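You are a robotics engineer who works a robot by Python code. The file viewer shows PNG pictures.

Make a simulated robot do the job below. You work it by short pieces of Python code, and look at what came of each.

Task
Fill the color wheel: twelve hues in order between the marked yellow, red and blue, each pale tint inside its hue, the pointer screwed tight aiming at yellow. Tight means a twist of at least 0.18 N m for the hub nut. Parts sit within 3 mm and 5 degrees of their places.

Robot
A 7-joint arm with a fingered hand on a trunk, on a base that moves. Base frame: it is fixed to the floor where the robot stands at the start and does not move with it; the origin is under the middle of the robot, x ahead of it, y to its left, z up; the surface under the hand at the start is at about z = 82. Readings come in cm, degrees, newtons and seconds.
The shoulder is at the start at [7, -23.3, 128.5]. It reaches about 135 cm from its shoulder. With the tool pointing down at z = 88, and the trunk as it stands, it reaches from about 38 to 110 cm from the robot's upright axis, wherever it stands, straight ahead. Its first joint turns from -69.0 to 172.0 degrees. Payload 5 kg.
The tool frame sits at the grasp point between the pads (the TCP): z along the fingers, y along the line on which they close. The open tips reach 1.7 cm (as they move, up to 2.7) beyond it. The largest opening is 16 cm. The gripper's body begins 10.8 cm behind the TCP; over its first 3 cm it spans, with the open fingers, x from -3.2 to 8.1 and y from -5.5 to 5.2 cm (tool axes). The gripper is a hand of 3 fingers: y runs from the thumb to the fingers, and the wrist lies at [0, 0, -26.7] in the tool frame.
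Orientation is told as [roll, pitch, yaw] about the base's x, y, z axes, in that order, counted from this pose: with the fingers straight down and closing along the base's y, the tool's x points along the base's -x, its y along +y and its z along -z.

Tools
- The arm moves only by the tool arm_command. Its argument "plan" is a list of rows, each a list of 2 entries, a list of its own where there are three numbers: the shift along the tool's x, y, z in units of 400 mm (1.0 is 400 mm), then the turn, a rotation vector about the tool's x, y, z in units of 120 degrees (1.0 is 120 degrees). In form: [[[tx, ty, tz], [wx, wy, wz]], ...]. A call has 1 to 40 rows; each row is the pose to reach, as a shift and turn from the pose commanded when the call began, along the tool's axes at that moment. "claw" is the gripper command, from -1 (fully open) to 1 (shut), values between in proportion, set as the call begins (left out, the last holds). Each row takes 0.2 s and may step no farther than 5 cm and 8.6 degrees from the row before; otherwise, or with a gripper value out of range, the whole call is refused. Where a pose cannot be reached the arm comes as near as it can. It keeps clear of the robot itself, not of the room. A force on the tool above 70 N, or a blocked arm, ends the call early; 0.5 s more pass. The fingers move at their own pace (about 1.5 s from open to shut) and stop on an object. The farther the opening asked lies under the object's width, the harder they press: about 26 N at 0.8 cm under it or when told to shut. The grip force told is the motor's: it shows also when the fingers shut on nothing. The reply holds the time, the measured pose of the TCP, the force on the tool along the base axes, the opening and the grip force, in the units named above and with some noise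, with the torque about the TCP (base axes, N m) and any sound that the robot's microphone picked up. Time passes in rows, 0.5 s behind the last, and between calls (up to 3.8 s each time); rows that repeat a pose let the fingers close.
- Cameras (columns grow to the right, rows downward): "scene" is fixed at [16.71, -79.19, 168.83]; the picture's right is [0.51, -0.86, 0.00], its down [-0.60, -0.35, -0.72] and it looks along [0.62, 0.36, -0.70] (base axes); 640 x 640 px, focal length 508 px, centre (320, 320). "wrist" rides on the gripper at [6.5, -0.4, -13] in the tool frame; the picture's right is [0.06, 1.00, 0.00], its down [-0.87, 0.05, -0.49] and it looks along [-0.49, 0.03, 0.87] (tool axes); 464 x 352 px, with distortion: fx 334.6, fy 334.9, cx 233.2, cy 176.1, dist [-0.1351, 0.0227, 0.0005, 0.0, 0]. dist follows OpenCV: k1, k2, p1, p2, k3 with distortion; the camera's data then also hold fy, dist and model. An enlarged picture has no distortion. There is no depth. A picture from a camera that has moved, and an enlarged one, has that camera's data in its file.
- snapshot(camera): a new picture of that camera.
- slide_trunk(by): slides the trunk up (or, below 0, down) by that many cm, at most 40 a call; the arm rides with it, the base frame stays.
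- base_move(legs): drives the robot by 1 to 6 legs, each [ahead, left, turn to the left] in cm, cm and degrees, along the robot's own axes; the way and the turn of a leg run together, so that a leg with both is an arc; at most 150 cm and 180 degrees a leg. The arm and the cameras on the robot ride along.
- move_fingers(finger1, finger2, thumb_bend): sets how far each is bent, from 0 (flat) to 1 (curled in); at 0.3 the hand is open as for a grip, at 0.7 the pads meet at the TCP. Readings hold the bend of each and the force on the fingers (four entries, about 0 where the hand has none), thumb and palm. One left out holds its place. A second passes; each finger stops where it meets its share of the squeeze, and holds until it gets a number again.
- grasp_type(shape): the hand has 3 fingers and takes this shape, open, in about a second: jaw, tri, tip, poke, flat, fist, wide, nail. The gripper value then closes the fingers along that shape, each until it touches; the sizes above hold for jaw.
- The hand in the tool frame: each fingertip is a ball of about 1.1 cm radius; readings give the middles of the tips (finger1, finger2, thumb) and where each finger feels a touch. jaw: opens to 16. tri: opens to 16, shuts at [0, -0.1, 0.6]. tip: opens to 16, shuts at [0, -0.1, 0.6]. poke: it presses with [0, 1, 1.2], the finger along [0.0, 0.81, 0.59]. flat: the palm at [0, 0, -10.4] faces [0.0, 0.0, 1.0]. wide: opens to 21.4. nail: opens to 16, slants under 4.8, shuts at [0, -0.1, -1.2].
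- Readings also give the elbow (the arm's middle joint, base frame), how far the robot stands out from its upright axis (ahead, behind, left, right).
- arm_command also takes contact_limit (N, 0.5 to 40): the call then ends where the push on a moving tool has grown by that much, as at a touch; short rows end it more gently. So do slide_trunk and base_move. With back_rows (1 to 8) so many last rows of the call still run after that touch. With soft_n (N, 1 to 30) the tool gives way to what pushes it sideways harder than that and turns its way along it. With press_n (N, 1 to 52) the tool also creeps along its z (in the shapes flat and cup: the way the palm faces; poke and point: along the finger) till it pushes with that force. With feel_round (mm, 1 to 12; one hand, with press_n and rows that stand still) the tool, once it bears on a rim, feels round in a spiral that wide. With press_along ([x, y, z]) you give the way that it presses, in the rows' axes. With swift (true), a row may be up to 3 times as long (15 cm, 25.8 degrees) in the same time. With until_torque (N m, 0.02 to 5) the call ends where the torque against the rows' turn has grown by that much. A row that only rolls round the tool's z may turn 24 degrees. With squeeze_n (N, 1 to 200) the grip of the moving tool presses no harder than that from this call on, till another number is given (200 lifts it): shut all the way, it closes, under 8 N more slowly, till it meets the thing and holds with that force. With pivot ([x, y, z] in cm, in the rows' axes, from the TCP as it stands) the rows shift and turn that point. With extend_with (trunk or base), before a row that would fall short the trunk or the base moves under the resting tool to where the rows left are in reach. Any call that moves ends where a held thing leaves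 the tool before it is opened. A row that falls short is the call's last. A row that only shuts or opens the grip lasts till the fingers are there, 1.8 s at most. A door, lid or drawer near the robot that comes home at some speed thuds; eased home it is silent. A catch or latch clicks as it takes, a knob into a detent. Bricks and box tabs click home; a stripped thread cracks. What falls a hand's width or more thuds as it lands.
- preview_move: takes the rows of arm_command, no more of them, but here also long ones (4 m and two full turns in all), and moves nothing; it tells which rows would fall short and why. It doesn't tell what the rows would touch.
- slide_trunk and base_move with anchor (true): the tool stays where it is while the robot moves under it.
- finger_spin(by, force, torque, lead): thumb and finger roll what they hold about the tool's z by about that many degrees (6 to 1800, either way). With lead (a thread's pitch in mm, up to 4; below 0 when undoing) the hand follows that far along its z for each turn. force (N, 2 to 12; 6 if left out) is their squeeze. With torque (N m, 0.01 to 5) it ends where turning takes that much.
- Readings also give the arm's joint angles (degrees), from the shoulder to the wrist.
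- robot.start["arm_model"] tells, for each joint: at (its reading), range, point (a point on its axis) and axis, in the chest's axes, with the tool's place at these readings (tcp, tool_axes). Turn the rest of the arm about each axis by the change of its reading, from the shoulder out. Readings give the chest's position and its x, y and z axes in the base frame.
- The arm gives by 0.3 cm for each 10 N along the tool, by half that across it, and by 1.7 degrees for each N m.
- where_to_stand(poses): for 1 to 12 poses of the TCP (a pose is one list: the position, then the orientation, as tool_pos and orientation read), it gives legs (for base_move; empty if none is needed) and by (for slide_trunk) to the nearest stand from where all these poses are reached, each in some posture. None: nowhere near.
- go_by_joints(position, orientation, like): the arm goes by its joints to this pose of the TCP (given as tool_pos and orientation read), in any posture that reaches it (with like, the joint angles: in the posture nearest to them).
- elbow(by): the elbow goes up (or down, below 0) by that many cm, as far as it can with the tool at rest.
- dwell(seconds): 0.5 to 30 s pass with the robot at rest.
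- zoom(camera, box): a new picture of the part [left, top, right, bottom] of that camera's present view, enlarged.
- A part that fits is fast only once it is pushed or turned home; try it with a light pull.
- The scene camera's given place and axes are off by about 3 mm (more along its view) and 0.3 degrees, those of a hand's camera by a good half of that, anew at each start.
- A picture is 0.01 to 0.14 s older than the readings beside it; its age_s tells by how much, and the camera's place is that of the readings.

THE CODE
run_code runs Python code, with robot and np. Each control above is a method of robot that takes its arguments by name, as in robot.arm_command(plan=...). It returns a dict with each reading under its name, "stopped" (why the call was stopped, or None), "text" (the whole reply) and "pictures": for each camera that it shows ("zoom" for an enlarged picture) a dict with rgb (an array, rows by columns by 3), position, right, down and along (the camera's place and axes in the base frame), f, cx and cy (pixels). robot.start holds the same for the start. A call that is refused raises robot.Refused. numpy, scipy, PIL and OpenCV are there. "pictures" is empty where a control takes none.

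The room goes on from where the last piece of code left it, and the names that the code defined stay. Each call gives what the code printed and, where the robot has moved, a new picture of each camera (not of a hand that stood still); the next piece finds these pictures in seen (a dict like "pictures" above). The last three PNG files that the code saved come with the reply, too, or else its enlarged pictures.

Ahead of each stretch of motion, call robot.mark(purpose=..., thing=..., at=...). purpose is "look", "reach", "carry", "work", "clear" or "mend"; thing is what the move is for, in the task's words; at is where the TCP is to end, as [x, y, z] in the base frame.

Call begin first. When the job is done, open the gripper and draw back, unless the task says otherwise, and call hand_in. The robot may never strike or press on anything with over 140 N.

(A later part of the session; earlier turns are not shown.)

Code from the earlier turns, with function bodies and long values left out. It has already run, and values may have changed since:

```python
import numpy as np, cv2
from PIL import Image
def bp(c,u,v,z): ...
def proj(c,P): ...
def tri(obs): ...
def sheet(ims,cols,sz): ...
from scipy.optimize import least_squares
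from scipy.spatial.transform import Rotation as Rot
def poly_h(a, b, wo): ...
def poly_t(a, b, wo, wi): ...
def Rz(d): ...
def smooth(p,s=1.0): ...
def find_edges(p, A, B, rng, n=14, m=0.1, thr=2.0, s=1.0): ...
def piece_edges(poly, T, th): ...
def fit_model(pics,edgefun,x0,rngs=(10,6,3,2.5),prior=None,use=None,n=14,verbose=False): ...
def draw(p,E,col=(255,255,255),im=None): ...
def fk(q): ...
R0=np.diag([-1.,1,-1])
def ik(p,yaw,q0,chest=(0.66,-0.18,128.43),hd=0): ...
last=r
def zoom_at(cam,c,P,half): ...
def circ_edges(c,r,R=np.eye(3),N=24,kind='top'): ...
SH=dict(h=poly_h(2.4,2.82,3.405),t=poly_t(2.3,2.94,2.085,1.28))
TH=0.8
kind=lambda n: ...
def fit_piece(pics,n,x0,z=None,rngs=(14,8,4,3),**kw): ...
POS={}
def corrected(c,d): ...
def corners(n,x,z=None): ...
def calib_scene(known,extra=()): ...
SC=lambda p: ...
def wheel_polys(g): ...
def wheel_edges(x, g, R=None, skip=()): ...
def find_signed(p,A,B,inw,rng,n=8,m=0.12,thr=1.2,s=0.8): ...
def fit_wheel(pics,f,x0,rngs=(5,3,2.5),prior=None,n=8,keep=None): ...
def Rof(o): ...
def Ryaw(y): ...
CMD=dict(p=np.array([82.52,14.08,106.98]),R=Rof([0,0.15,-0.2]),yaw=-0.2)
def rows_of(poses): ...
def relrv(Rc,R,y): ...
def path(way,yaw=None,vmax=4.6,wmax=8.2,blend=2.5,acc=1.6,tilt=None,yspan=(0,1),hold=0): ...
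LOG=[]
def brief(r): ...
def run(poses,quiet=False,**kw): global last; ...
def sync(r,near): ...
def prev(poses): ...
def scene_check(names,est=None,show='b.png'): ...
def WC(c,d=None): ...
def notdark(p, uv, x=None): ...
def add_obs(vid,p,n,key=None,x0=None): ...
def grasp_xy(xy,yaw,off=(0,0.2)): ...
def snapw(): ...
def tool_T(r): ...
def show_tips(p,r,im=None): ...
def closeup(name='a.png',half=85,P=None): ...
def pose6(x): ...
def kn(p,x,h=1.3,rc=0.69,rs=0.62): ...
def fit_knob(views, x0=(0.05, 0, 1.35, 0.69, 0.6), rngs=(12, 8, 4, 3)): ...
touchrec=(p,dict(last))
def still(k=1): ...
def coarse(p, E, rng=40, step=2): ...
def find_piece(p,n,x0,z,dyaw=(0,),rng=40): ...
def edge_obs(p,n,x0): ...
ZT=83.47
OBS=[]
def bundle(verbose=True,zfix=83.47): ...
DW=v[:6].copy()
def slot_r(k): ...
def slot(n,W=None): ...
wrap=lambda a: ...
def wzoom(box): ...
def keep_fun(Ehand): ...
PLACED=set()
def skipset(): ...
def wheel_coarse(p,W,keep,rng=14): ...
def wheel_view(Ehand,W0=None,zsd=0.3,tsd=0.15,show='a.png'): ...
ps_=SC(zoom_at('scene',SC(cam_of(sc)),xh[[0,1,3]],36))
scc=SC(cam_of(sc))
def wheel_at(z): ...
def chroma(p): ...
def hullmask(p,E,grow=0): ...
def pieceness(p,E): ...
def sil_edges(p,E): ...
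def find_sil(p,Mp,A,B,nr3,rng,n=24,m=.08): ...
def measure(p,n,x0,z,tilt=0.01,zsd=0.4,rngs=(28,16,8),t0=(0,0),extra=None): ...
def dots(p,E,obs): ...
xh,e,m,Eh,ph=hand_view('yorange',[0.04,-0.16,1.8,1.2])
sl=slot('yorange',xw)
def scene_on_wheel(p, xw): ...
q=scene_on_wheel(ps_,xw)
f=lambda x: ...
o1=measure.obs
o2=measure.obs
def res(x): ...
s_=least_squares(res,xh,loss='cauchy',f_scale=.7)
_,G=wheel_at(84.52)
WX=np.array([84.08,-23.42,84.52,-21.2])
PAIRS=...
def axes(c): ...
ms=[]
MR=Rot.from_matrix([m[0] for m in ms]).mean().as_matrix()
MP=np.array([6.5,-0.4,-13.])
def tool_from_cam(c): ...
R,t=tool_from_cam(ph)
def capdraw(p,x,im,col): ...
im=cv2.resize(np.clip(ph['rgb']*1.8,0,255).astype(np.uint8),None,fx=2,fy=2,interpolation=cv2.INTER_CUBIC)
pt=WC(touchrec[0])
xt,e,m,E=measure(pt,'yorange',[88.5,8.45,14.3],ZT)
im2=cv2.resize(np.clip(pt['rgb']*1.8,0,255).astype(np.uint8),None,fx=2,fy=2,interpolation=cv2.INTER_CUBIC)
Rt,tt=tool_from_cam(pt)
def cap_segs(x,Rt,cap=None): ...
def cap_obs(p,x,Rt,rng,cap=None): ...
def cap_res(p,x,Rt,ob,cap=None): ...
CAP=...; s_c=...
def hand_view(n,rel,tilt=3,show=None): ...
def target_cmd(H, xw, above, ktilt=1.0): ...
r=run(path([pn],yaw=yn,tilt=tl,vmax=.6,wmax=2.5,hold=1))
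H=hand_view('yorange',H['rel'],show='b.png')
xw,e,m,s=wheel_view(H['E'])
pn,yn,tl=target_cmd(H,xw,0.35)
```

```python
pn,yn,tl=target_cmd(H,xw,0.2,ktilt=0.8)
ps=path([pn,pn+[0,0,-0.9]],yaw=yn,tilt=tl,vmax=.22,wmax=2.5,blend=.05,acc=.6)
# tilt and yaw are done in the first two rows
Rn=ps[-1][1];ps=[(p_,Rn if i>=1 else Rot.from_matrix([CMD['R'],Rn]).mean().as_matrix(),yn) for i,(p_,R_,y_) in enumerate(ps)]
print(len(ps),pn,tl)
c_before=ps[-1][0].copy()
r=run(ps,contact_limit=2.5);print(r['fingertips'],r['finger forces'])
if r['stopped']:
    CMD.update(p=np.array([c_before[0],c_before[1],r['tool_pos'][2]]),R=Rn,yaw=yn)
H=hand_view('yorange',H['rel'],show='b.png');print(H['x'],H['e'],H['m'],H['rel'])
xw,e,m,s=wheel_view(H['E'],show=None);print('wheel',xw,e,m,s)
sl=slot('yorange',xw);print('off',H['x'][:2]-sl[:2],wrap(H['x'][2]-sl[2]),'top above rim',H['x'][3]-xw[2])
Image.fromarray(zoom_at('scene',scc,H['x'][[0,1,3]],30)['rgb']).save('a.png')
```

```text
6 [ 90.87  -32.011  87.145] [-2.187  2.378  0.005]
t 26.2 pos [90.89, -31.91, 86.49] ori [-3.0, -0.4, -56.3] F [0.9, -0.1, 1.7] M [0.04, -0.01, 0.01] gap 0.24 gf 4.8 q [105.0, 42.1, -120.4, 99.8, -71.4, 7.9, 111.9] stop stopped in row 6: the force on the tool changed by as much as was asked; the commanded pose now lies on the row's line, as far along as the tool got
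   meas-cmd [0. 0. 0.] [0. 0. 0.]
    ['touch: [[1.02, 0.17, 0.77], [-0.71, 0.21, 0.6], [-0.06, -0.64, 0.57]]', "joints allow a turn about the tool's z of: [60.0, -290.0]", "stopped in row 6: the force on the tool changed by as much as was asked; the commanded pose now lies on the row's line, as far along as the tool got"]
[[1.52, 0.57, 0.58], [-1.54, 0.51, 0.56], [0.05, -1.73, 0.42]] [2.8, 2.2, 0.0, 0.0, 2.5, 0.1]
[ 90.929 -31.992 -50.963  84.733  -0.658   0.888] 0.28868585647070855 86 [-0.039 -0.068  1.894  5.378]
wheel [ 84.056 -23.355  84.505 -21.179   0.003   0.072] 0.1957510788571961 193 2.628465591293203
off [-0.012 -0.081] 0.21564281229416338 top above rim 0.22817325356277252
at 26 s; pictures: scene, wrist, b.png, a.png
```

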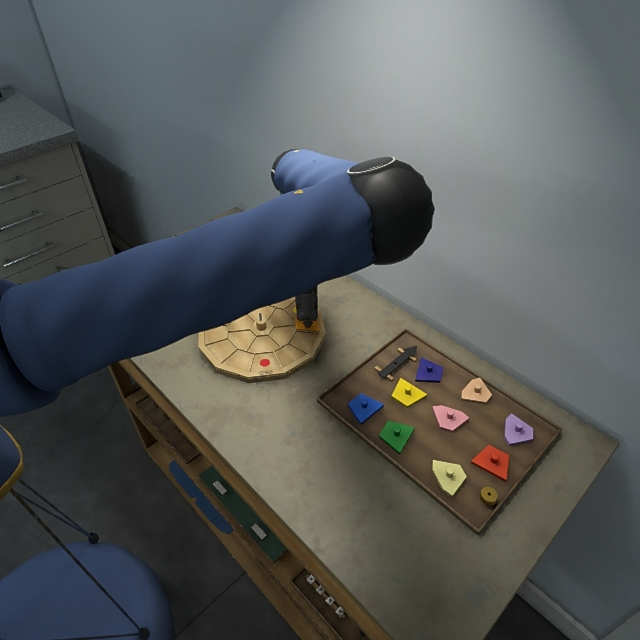

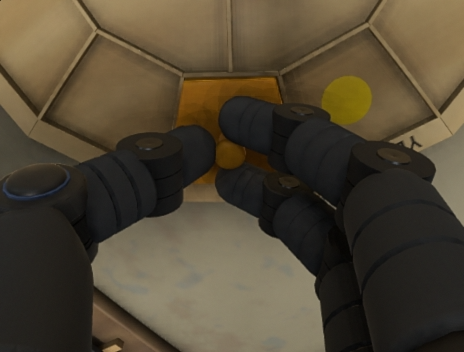

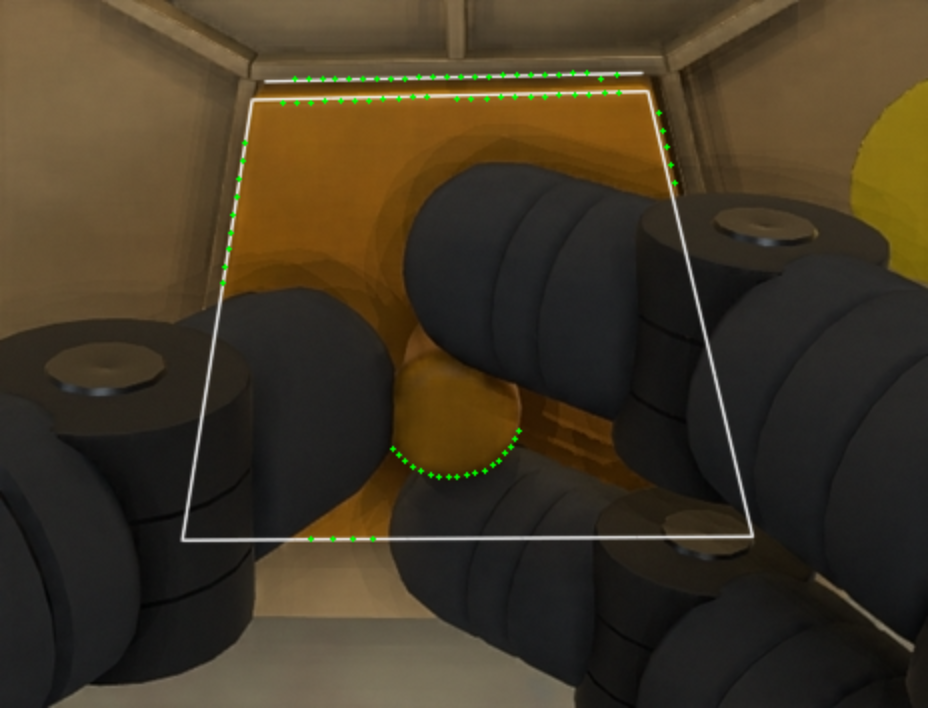

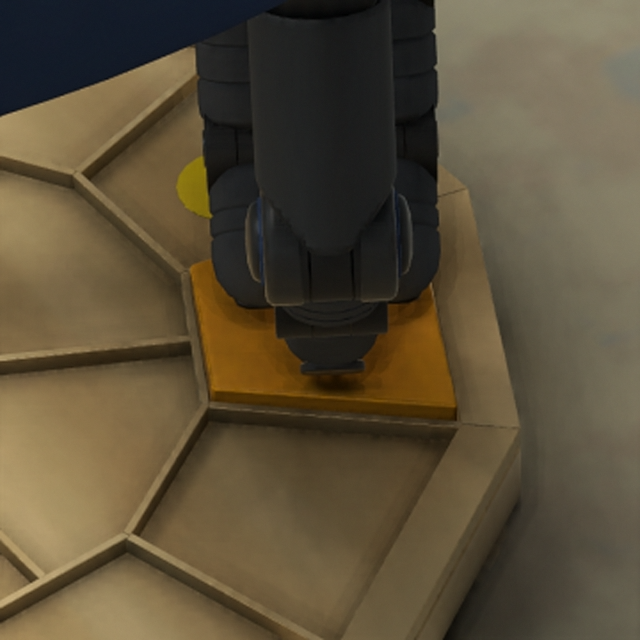

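```python
NAME=dict(yellow='yellow hue piece',ygreen='yellow-green hue piece',green='green hue piece',teal='blue-green hue piece',blue='blue hue piece',bviolet='blue-violet hue piece',violet='violet hue piece',rviolet='red-violet hue piece',red='red hue piece',rorange='red-orange hue piece',orange='orange hue piece',yorange='yellow-orange hue piece',pyellow='pale yellow tint',pgreen='pale green tint',pblue='pale blue tint',pviolet='pale violet tint',pred='pale red tint',porange='pale orange tint')
OPEN=0.69
def resync(k=0.4):
    wc,_=snapw();R,t=tool_from_cam(WC(wc));m=(t+np.array(last['tool_pos']))/2
    CMD['p']=CMD['p']+k*(m-CMD['p'])
def hub_dist(a,b):
    a,b,c=np.array(a[:2]),np.array(b[:2]),WX[:2];t=np.clip((c-a)@(b-a)/max((b-a)@(b-a),1e-9),0,1);return np.linalg.norm(a+t*(b-a)-c)
def travel(to,yaw,carry,tilt=None,vmax=4.4,wmax=8.2,zmin=None):
    p0=CMD['p'];near=hub_dist(p0,to)<10
    zc=(94.2 if near else 91.6) if carry else (93.2 if near else 91.0)
    if zmin: zc=max(zc,zmin)
    way=[[p0[0],p0[1],zc],[to[0],to[1],zc],to]
    L=np.linalg.norm(np.array(to[:2])-p0[:2])+(zc-p0[2])+(zc-to[2])
    up=np.array([p0[0],p0[1],p0[2]])
    return path2(way,yaw,tilt,vmax,wmax,(min(3.0,zc-p0[2])/L,1-0.8*(zc-to[2])/L*0.6))
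def path2(way,yaw,tilt,vmax,wmax,yspan):
    # like path(), with corners rounded by 2.5 cm and slower near both ends
    P=[CMD['p']]+[np.array(w,float) for w in way];pts=[P[0]]
    for i in range(1,len(P)-1):
        a,b=P[i-1]-P[i],P[i+1]-P[i];la,lb=np.linalg.norm(a),np.linalg.norm(b)
        if la<1e-6 or lb<1e-6: continue
        va=abs(a[2])>.7*la;vb=abs(b[2])>.7*lb
        A=P[i]+a/la*(min(2.2,la*.5) if va else min(4,la*.5));B=P[i]+b/lb*(min(2.2,lb*.5) if vb else min(4,lb*.5))
        for t in np.linspace(0,1,12): pts.append((1-t)**2*A+2*t*(1-t)*P[i]+t*t*B)
    pts.append(P[-1]);pts=np.array(pts)
    s=np.r_[0,np.cumsum(np.linalg.norm(np.diff(pts,axis=0),axis=1))];L=s[-1]
    u=np.linspace(0,1,600);X=np.stack([np.interp(u*L,s+np.arange(len(s))*1e-9,pts[:,i]) for i in range(3)],1)
    y0=CMD['yaw'];fy=np.clip((u-yspan[0])/(yspan[1]-yspan[0]),0,1);Y=y0+(yaw-y0)*fy
    sm=(u[1:]+u[:-1])/2*L;vl=np.minimum(vmax,np.minimum(np.sqrt(.5+1.7*sm),np.sqrt(.25+1.3*(L-sm))))
    cost=np.maximum(np.linalg.norm(np.diff(X,axis=0),axis=1)/vl,np.abs(np.diff(Y))/wmax)+1e-9
    C=np.r_[0,np.cumsum(cost)];N=int(np.ceil(C[-1]));uu=np.interp(np.arange(1,N+1)/N*C[-1],C,u)
    T0=Rot.from_matrix(CMD['R']@Ryaw(y0).T).as_rotvec();T1=np.zeros(3) if tilt is None else np.radians(tilt);out=[]
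    for a in uu:
        y=np.interp(a,u,Y);T=Rot.from_rotvec(T0+(T1-T0)*np.interp(a,u,fy)).as_matrix()
        out.append((np.array([np.interp(a,u,X[:,i]) for i in range(3)]),T@Ryaw(y),y))
    return out
def release(n):
    robot.mark(purpose='clear',thing=NAME[n],at=[float(a) for a in CMD['p']])
    r=run(still(1),claw=OPEN);PLACED.add(n);return r
def approach(n,yaw):
    g=grasp_xy(POS[n],yaw,(0,0.3));ps=travel([g[0],g[1],88.0],yaw,False);t=prev(ps).split('\n')[0];print(n,len(ps),'rows',t)
    assert 'every row' in t,prev(ps)
    robot.mark(purpose='reach',thing=NAME[n],at=[float(g[0]),float(g[1]),85.4])
    r=run(ps);resync();return r
def look_piece(n,show='b.png'):
    wc,_=snapw();p=WC(zoom_at('wrist',WC(wc),[*POS[n][:2],ZT],80));R,t=tool_from_cam(p)
    x,e,m,E=measure(p,n,POS[n],ZT+t[2]-CMD['p'][2],tilt=.15,zsd=.3)
    print('see',n,x,'e',round(e,2),'m',m,'vs',(x[:3]-POS[n]).round(2),'t-cmd',(t-CMD['p']).round(2))
    if show: Image.fromarray(cv2.resize(dots(p,E,measure.obs),None,fx=1.5,fy=1.5)).save(show)
    return dict(x=x,e=e,m=m,R=R,t=t,n=n)
r=release('yorange');print(r['fingertips'])
r=approach('violet',-40)
L=look_piece('violet')
def scene_wheel(name='a.png'):
    Image.fromarray(robot.zoom(camera='scene',box=[192,262,332,402])['pictures']['zoom']['rgb']).save(name)
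scene_wheel()
```

```text
t 27.5 pos [91.03, -31.78, 86.55] ori [-3.0, -0.5, -56.1] F [-1.9, -1.1, 7.4] M [0.07, -0.08, 0.01] gap 2.88 gf 0.0 q [105.0, 42.2, -120.4, 99.8, -71.4, 7.9, 111.8] stop None
   meas-cmd [0.16 0.23 0.06] [ 0.11 -0.16  0.22]
    ['mean force: [-0.82, -0.39, 3.15]', 'touch: [[1.25, 2.52, 1.85], [-0.97, 2.45, 1.81], -]', "joints allow a turn about the tool's z of: [60.0, -290.0]"]
[[1.51, 2.73, 0.63], [-1.5, 2.67, 0.63], [0.01, -2.43, 0.55]]
violet 14 rows every row is in reach
t 30.7 pos [97.11, -3.67, 87.88] ori [-0.2, -0.3, -40.1] F [-0.4, -0.1, 0.3] M [-0.02, 0.01, 0.0] gap 2.46 gf 0.1 q [103.6, 17.1, -117.9, 88.8, -66.8, 13.1, 111.2] stop None
   meas-cmd [-0.01  0.02 -0.12] [-0.35 -0.1  -0.1 ]
    ["joints allow a turn about the tool's z of: [60.0, -290.0]"]
see violet [97.12  -3.226 72.943 83.608  0.003  0.019] e 0.15 m 66 vs [-0.19  0.23 -0.25] t-cmd [0.06 0.17 0.06]
at 31 s; pictures: scene, wrist, b.png, a.png
```

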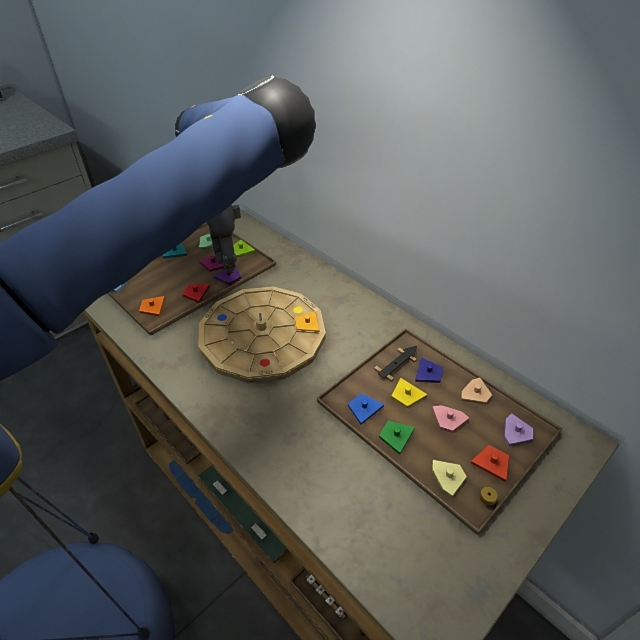

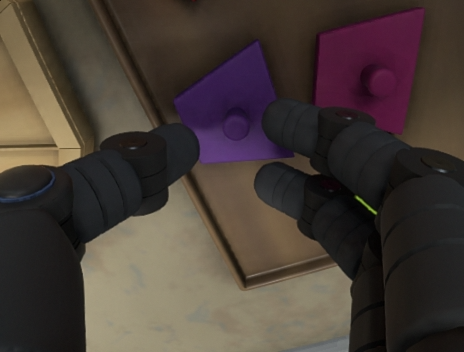

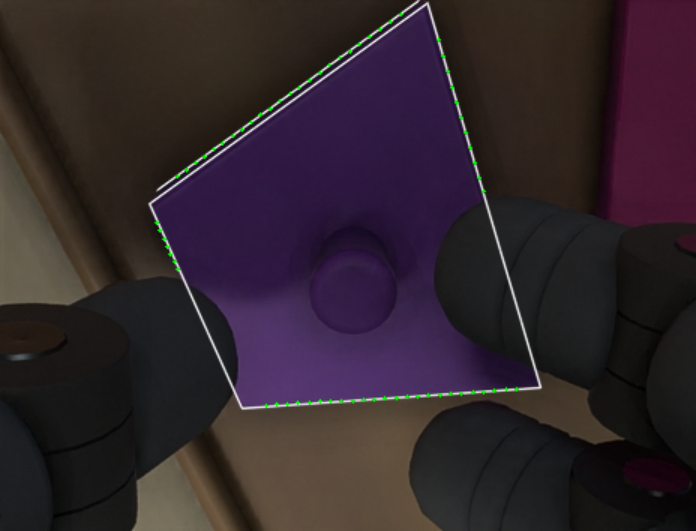

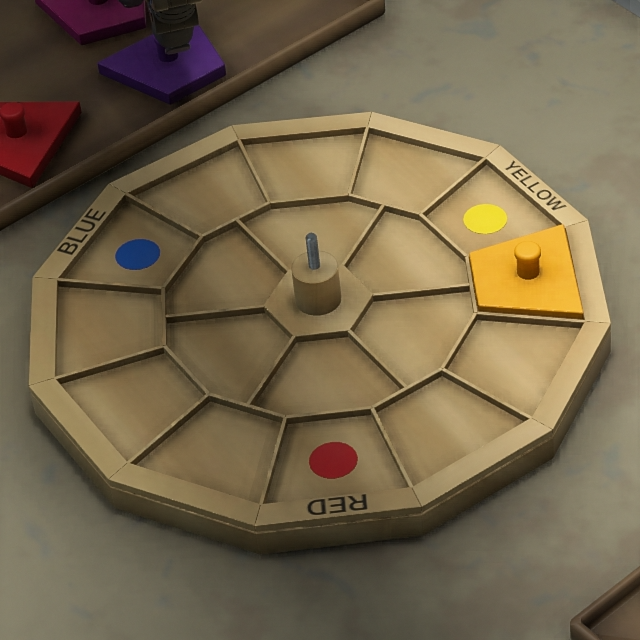

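```python
def descend(L,rel=(0,0.3,1.87)):
    tn=L['x'][[0,1,3]]-L['R']@np.array(rel);pn=CMD['p']+tn-L['t']
    ps=path([[pn[0],pn[1],CMD['p'][2]-1.0],pn],vmax=1.0,blend=.4,acc=1.2)
    return run(ps)
r=descend(L)
r=run(still(1),claw=0.97,squeeze_n=6);print(r['fingertips'],r['finger forces'],r['bend'])
H=hand_view('violet',[0,0.3,1.85,L['x'][2]-CMD['yaw']],show='b.png');print(H['x'],H['e'],H['m'],H['rel'])
```

```text
t 31.8 pos [97.01, -3.63, 85.38] ori [-0.2, -0.2, -40.1] F [0.2, -0.8, -0.1] M [-0.01, 0.0, 0.03] gap 2.46 gf 0.1 q [101.7, 17.0, -118.1, 88.4, -65.9, 11.5, 111.2] stop None
   meas-cmd [ 0.14 -0.01 -0.04] [-0.28 -0.02 -0.1 ]
    ["joints allow a turn about the tool's z of: [60.0, -290.0]"]
t 33.3 pos [97.01, -3.63, 85.43] ori [-0.1, -0.3, -40.1] F [0.3, -0.1, 0.0] M [0.0, -0.01, 0.0] gap 0.02 gf 5.9 q [101.8, 17.0, -118.1, 88.5, -65.9, 11.4, 111.2] stop None
   meas-cmd [ 0.14 -0.01  0.01] [-0.27 -0.17 -0.1 ]
    ['mean force: [-0.08, -0.05, 0.14]', 'touch: [[0.73, 0.86, 0.68], [-0.7, 0.75, 0.72], [-0.06, -0.01, 0.64]]', "joints allow a turn about the tool's z of: [60.0, -290.0]"]
[[1.49, 1.07, 0.65], [-1.53, 1.01, 0.71], [-0.08, -1.01, 0.5]] [3.8, 3.8, 0.1, 0.0, 3.9, 0.0] [0.7, 0.7, 0.7]
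[97.168 -3.252 74.919 83.461 -1.001 -0.281] 0.11048365475858168 55 [ -0.004   0.401   1.999 114.919]
at 33 s; pictures: scene, wrist, b.png
```

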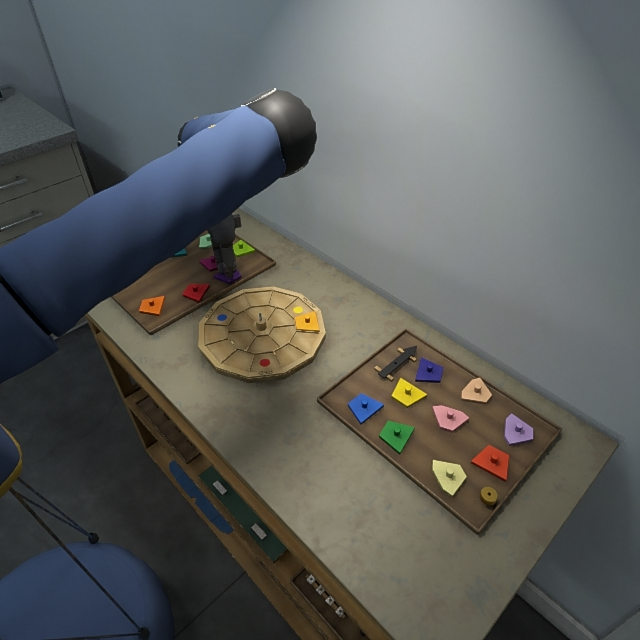

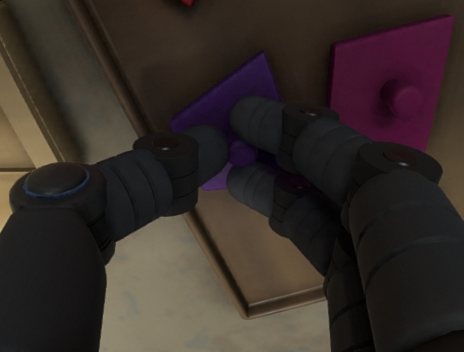

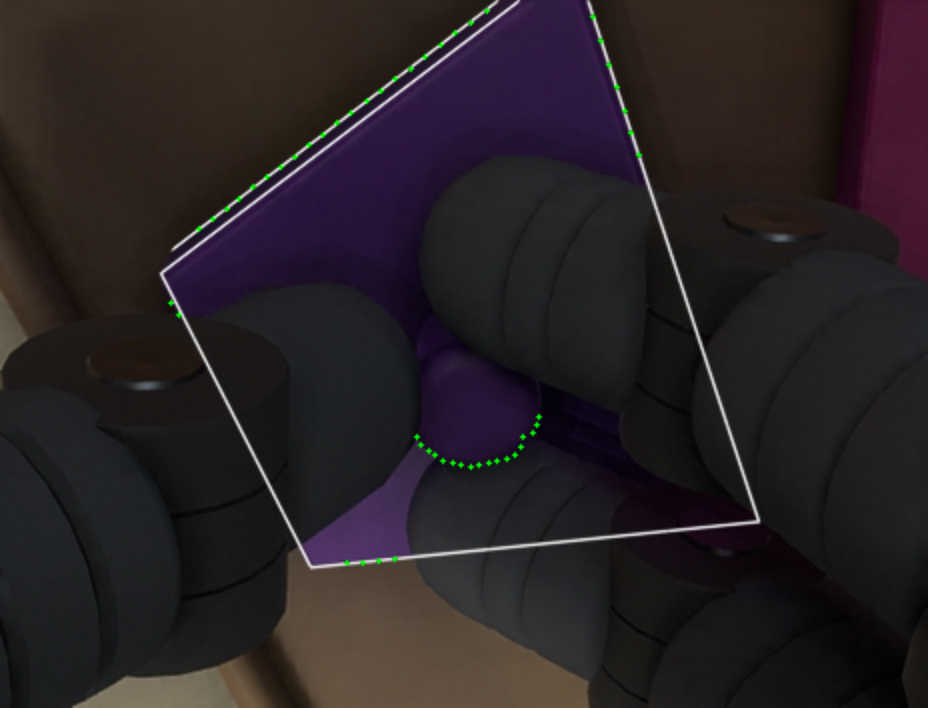

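```python
s=slot('violet');robot.mark(purpose='carry',thing=NAME['violet'],at=[float(s[0]),float(s[1]),86.5])
r=run(path([CMD['p']+[0,0,2.5]],vmax=1.0));print(r['fingertips'],r['finger forces'],r['bend'])
H=hand_view('violet',H['rel'],show='b.png');print(H['x'],H['e'],H['m'],H['rel'])
Image.fromarray(zoom_at('scene',scc,H['x'][[0,1,3]],30)['rgb']).save('a.png')
```

```text
t 34.6 pos [96.96, -3.63, 87.82] ori [-0.1, -0.3, -40.1] F [0.5, 0.3, -1.0] M [0.03, -0.04, 0.01] gap 0.02 gf 6.1 q [103.7, 17.2, -117.9, 89.1, -66.6, 13.0, 111.5] stop None
   meas-cmd [ 0.09 -0.01 -0.1 ] [-0.27 -0.17 -0.1 ]
    ["joints allow a turn about the tool's z of: [60.0, -290.0]"]
[[1.53, 0.67, 0.47], [-1.53, 0.74, 0.62], [0.06, -0.44, 0.38]] [0.0, 0.0, 0.1, 0.0, 0.0, 0.0] [0.71, 0.71, 0.7]
[97.311 -3.234 72.944 86.051 -0.122  1.245] 0.07415077322165406 30 [  0.029   0.502   1.965 112.944]
at 37 s; pictures: scene, wrist, b.png, a.png
```

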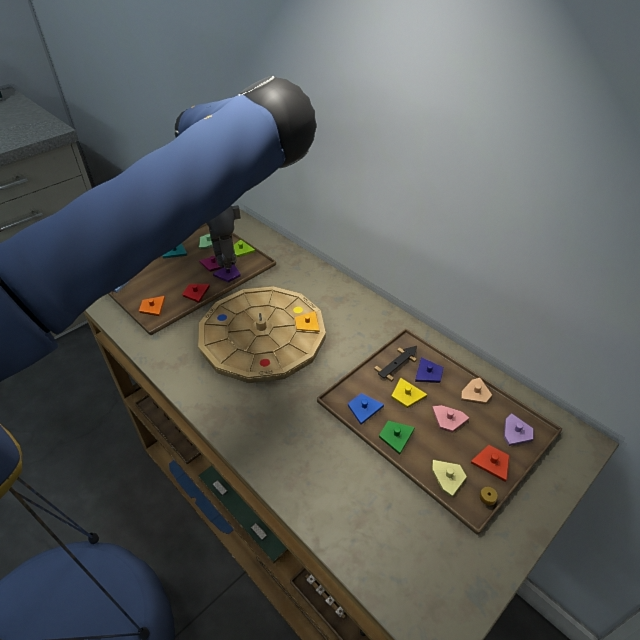

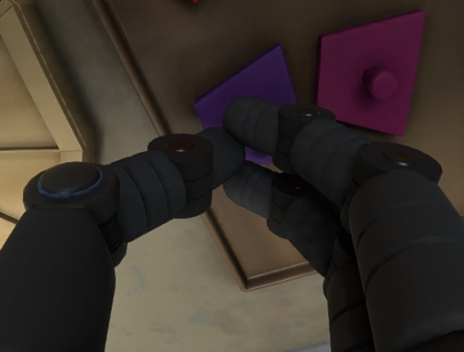

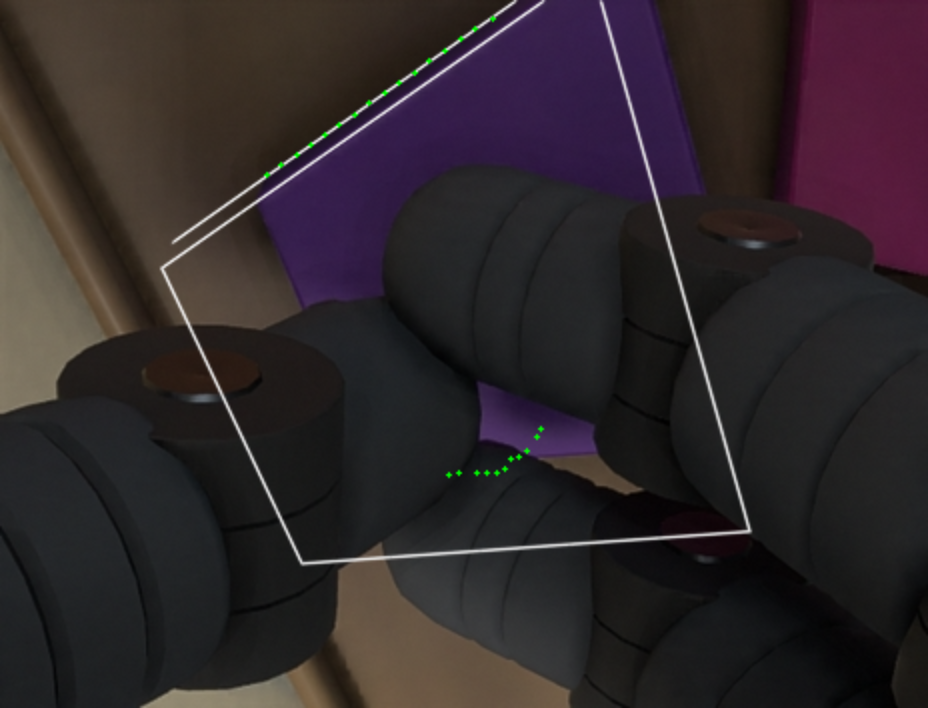

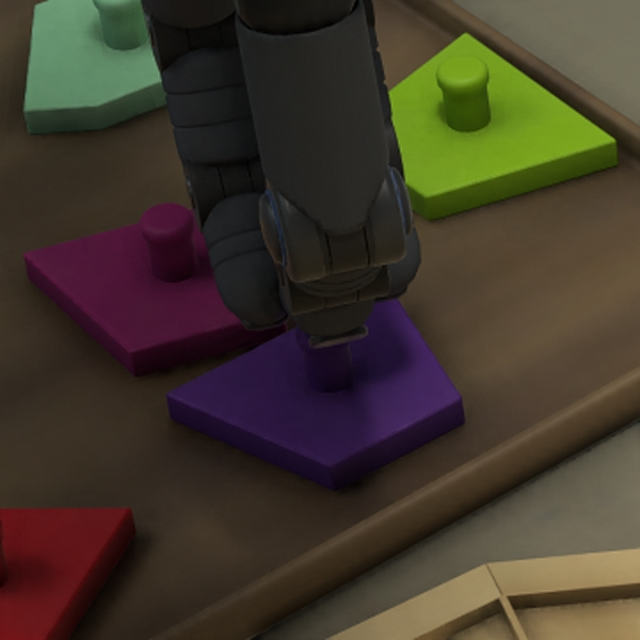

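```python
POS['violet']=np.array([97.15+1.0*np.sin(np.radians(40)),-3.25+1.0*np.cos(np.radians(40)),73.5])
L=look_piece('violet',None)
p=SC(zoom_at('scene',scc,[*POS['violet'][:2],ZT],36));xs,e,m,E=measure(p,'violet',POS['violet'],ZT,zsd=.01);print('scene',xs,e,m)
assert L['m']>25 and np.linalg.norm(L['x'][:2]-xs[:2])<0.45
def descend(L,rel=(0,0.33,1.85),**kw):
    tn=L['x'][[0,1,3]]-L['R']@np.array(rel);pn=CMD['p']+tn-L['t']
    print('descend by',(pn-CMD['p']).round(2),'to',pn.round(2))
    pn[2]=np.clip(pn[2],85.25,85.55)
    far=np.linalg.norm(pn[:2]-CMD['p'][:2])>.5
    ps=path([[pn[0],pn[1],CMD['p'][2]-(0.2 if far else 1.0)],pn],vmax=1.0,blend=.3,acc=1.2)
    return run(ps,**kw)
def pinch(b=0.70,bt=None):
    global last
    r=robot.move_fingers(finger1=b,finger2=b,thumb_bend=bt or b);last=r
    print('pinch',r['fingertips'],r['finger forces'],r['bend'],r.get('touch'),'gf',r['grasp_force'],'F',r['contact_force']);return r
L['x'][3]=ZT+0.08+L['t'][2]-CMD['p'][2] if abs(L['x'][3]-ZT-.1)>.2 else L['x'][3]
robot.mark(purpose='mend',thing=NAME['violet'],at=[float(L['x'][0]),float(L['x'][1]),85.4])
r=descend(L,claw=OPEN)
r=pinch()
H=hand_view('violet',[0,0.35,1.85,L['x'][2]-CMD['yaw']],show='b.png');print(H['x'],H['e'],H['m'],H['rel'])
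```

```text
see violet [97.732 -2.622 72.96  83.681  0.001  0.009] e 0.07 m 45 vs [-0.06 -0.14 -0.54] t-cmd [ 0.14 -0.01  0.09]
scene [97.945 -2.674 72.84  83.471  0.    -0.   ] 0.24248728764675584 116
descend by [ 0.51  0.76 -2.47] to [97.38 -2.86 85.44]
t 42.0 pos [97.54, -2.84, 85.46] ori [-0.1, -0.3, -40.1] F [-0.4, -0.1, 0.3] M [-0.02, 0.03, -0.01] gap 2.4 gf 0.1 q [101.7, 16.1, -118.2, 87.2, -65.9, 12.0, 111.0] stop None
   meas-cmd [0.16 0.02 0.02] [-0.27 -0.17 -0.1 ]
    ["joints allow a turn about the tool's z of: [60.0, -290.0]"]
pinch [[1.51, 1.61, 0.83], [-1.46, 1.55, 0.81], [-0.03, -1.26, 0.44]] [0.2, 0.1, 0.1, 0.0, 0.2, 0.0] [0.67, 0.67, 0.69] None gf 1.0 F [0.1, 0.2, 0.4]
[97.78  -2.567 73.56  83.444 -0.935 -0.364] 0.10107824035111032 58 [  0.      0.422   1.979 113.56 ]
at 44 s; pictures: scene, wrist, b.png
```

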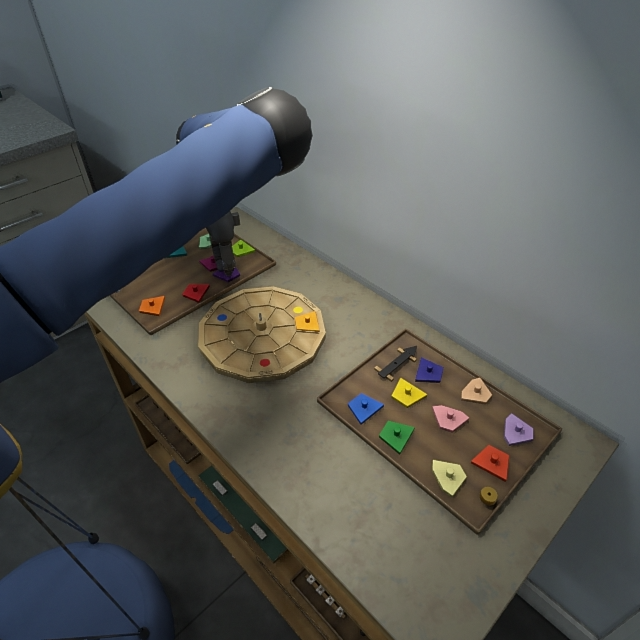

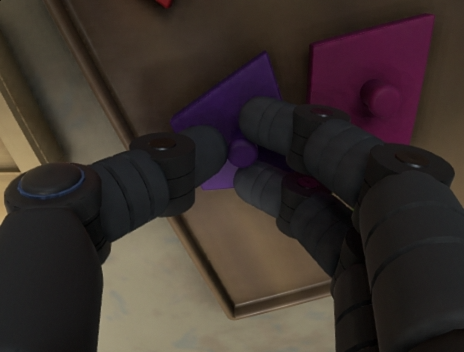

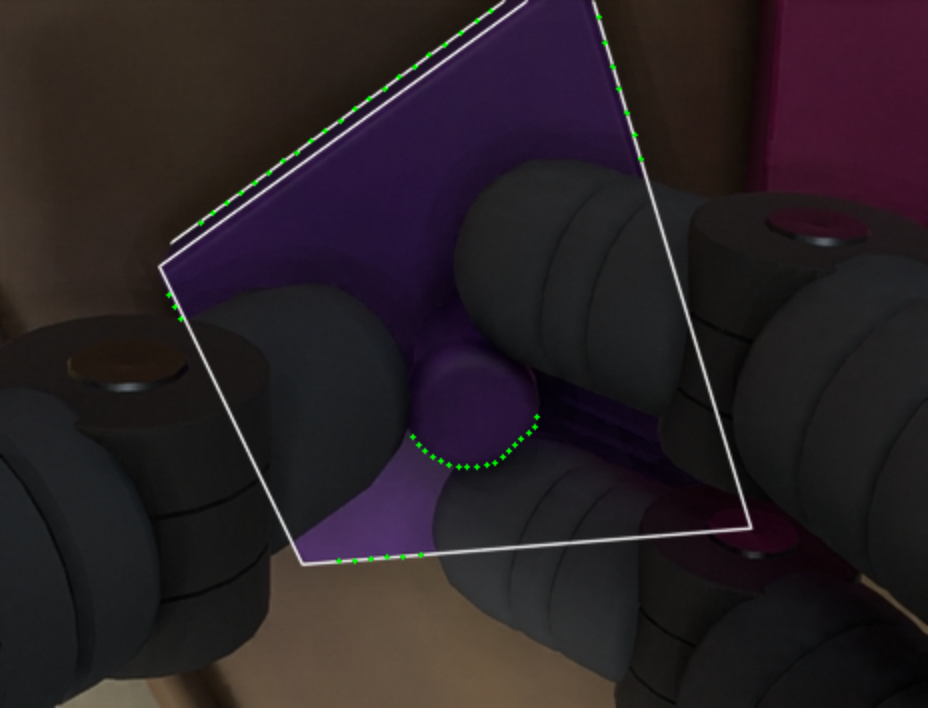

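```python
r=robot.dwell(seconds=0.5);last=r;print(r['text'])
```

```text
time: 44.1
tool_pos: [97.53, -2.83, 85.5]
orientation: [-0.1, -0.3, -40.1]
contact_force: [-0.3, 0.1, 0.7]
mean force: [0.28, 0.11, 0.46]
moment: [0.03, -0.01, -0.02]
finger_gap: 1.31
grasp_force: 1.5
shape: fingers
bend: [0.69, 0.7, 0.7]
finger forces: [1.1, 1.3, 0.0, 0.1, 1.3, 0.1]
fingertips: [[1.48, 1.11, 0.65], [-1.5, 1.16, 0.76], [-0.03, -1.26, 0.44]]
touch: [[0.64, 0.79, 0.71], [-0.58, 0.8, 0.62], [-0.1, -0.22, 0.69]]
joint angles: [101.7, 16.1, -118.1, 87.2, -65.9, 11.9, 111.0]
elbow: [75.23, -36.01, 138.18]
trunk travel left (down, up): [-67.6, 26.4]
robot x, y, heading: [14.44, -0.05, -0.2]
stands out: [89.4, 28.0, 28.0, 45.5]
chest position: [14.95, -0.29, 128.63]
chest axes: [[1.0, -0.0017, -0.0054], [0.0017, 1.0, 0.0024], [0.0054, -0.0024, 1.0]]
at 44 s; pictures: scene, wrist
```

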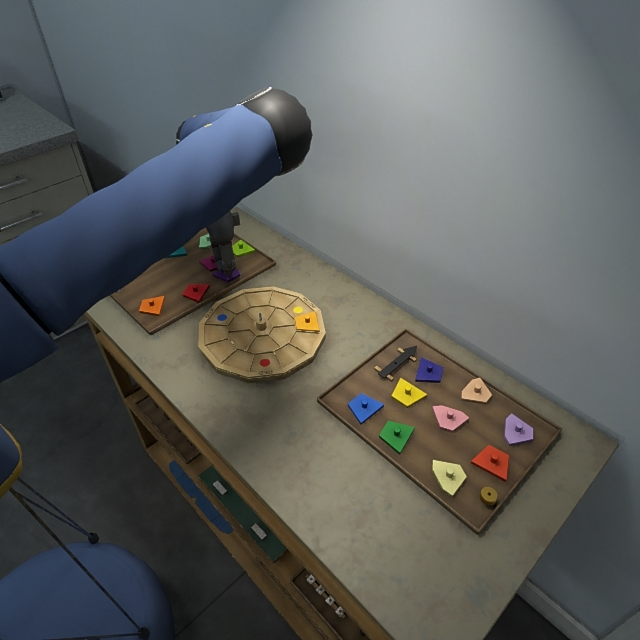

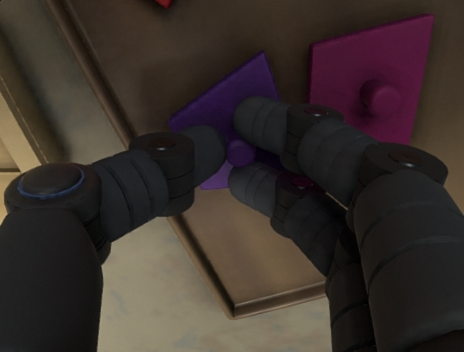

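```python
H=hand_view('violet',H['rel']);print(H['x'],H['e'],H['m'],H['rel'])
s=slot('violet');robot.mark(purpose='carry',thing=NAME['violet'],at=[float(s[0]),float(s[1]),86.5])
r=run(path([CMD['p']+[0,0,2.5]],vmax=1.0));print(r['fingertips'],r['finger forces'],r['bend'])
H=hand_view('violet',H['rel'],show='b.png');print(H['x'],H['e'],H['m'],H['rel'])
```

```text
[97.734 -2.609 73.874 83.44  -1.013 -0.133] 0.09543414582116831 56 [  0.005   0.334   2.005 113.874]
t 45.3 pos [97.46, -2.82, 87.88] ori [-0.1, -0.3, -40.1] F [0.2, 0.0, -0.4] M [-0.04, -0.02, -0.01] gap 1.23 gf 2.4 q [103.8, 16.4, -118.0, 88.2, -66.6, 13.5, 111.5] stop None
   meas-cmd [ 0.08  0.04 -0.06] [-0.27 -0.17 -0.1 ]
    ['touch: [[0.69, 0.75, 0.73], [-0.61, 0.74, 0.83], [0.03, -0.21, 0.74]]', "joints allow a turn about the tool's z of: [60.0, -290.0]"]
[[1.47, 0.97, 0.67], [-1.55, 1.02, 0.66], [-0.02, -1.19, 0.54]] [1.6, 1.5, 0.0, 0.1, 1.5, 0.1] [0.7, 0.7, 0.7]
[97.687 -2.537 74.857 86.066  1.712 -1.289] 0.15606553744850762 56 [  0.047   0.396   2.013 114.857]
at 45 s; pictures: scene, wrist, b.png
```

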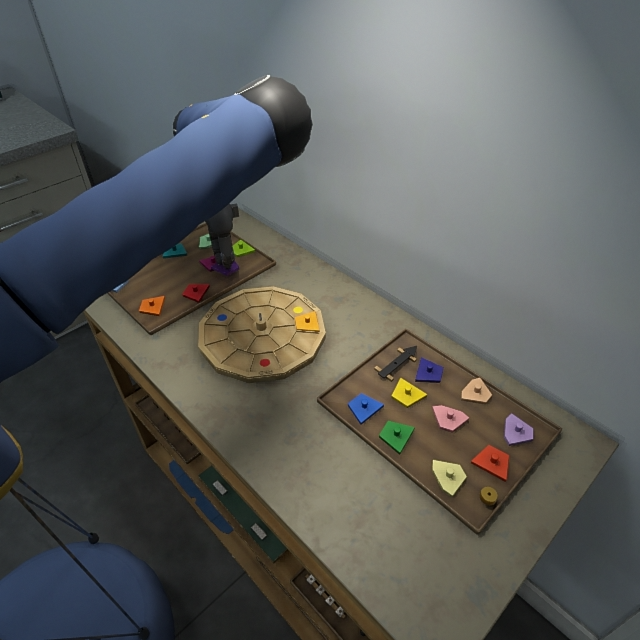

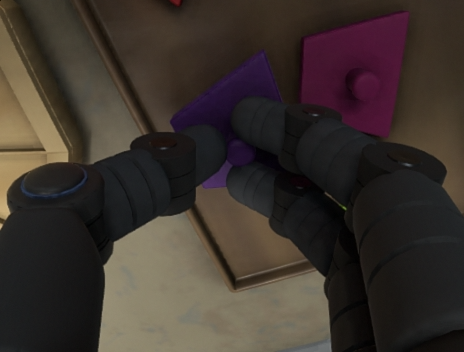

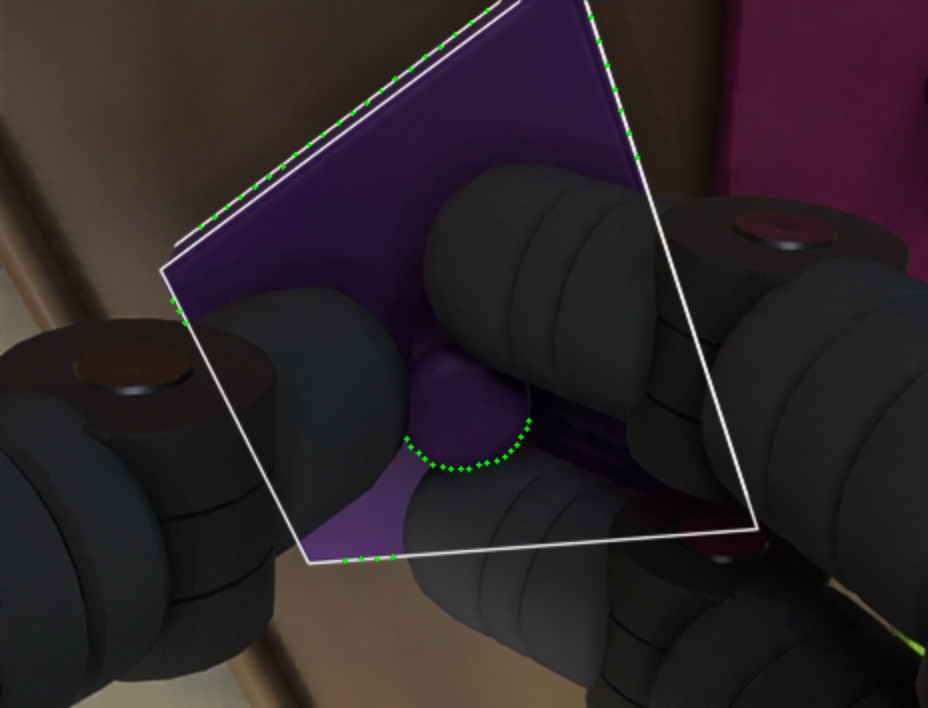

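```python
WX=np.array([84.02,-23.40,84.48,-21.2])
def carry(H,turn=None,above=0.75,ktilt=0.0):
    n=H['n'];sl=slot(n);dy=wrap(sl[2]-H['x'][2]) if turn is None else turn+wrap(sl[2]-H['x'][2]-turn)
    yn=CMD['yaw']+dy;rel=H['rel'];to=np.r_[sl[:2],WX[2]+above+TH]-Ryaw(yn)@rel[:3]
    ps=travel(to,yn,True,vmax=4.0,wmax=8.0);t=prev(ps).split('\n')[0];print(n,len(ps),'rows',t,'yaw',round(yn,1))
    assert 'every row' in t,prev(ps)
    robot.mark(purpose='carry',thing=NAME[n],at=[float(to[0]),float(to[1]),float(to[2]-above-.5)])
    r=run(ps);print('  ',r['fingertips'],r['finger forces']);resync();return r
def align(H,show=True):
    H=hand_view(H['n'],H['rel'],show='b.png' if show else None);print('hand',H['x'],round(H['e'],2),H['m'],H['rel'])
    xw,e,m,s=wheel_view(H['E'],np.r_[WX[:3]+(H['t']-CMD['p'])*.6,WX[3]],show='a.png' if show else None);print('wheel',xw,round(e,2),m,round(s,2))
    sl=slot(H['n'],xw);print('off',(H['x'][:2]-sl[:2]).round(2),round(wrap(H['x'][2]-sl[2]),2),'top above rim',round(H['x'][3]-xw[2],2))
    H['xw']=xw;H['wm']=m;H['we']=e;return H
r=carry(H)
H=align(H)
```

```text
violet 16 rows every row is in reach yaw 43.9
t 48.8 pos [74.26, -19.69, 87.95] ori [0.2, 0.2, 43.7] F [-0.4, -0.3, -0.6] M [-0.02, -0.03, 0.01] gap 1.22 gf 2.3 q [111.3, 38.8, -125.1, 126.1, -63.6, 1.4, 38.7] stop None
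   meas-cmd [ 0.17 -0.01 -0.09] [ 0.01  0.28 -0.24]
    ['touch: [[0.64, 0.75, 0.7], [-0.58, 0.65, 0.8], [0.03, -0.15, 0.74]]', "joints allow a turn about the tool's z of: [130.0, -210.0]"]
   [[1.47, 0.97, 0.67], [-1.47, 0.98, 0.68], [-0.02, -1.19, 0.54]] [1.6, 1.5, 0.0, 0.1, 1.5, 0.0]
hand [ 73.996 -19.455 159.027  85.972   1.164   2.028] 0.1 53 [  0.03    0.402   2.089 115.085]
wheel [ 84.283 -23.378  84.416 -21.244  -0.051   0.094] 0.12 329 2.35
off [-0.05 -0.06] 0.27 top above rim 1.56
at 49 s; pictures: scene, wrist, b.png, a.png
```

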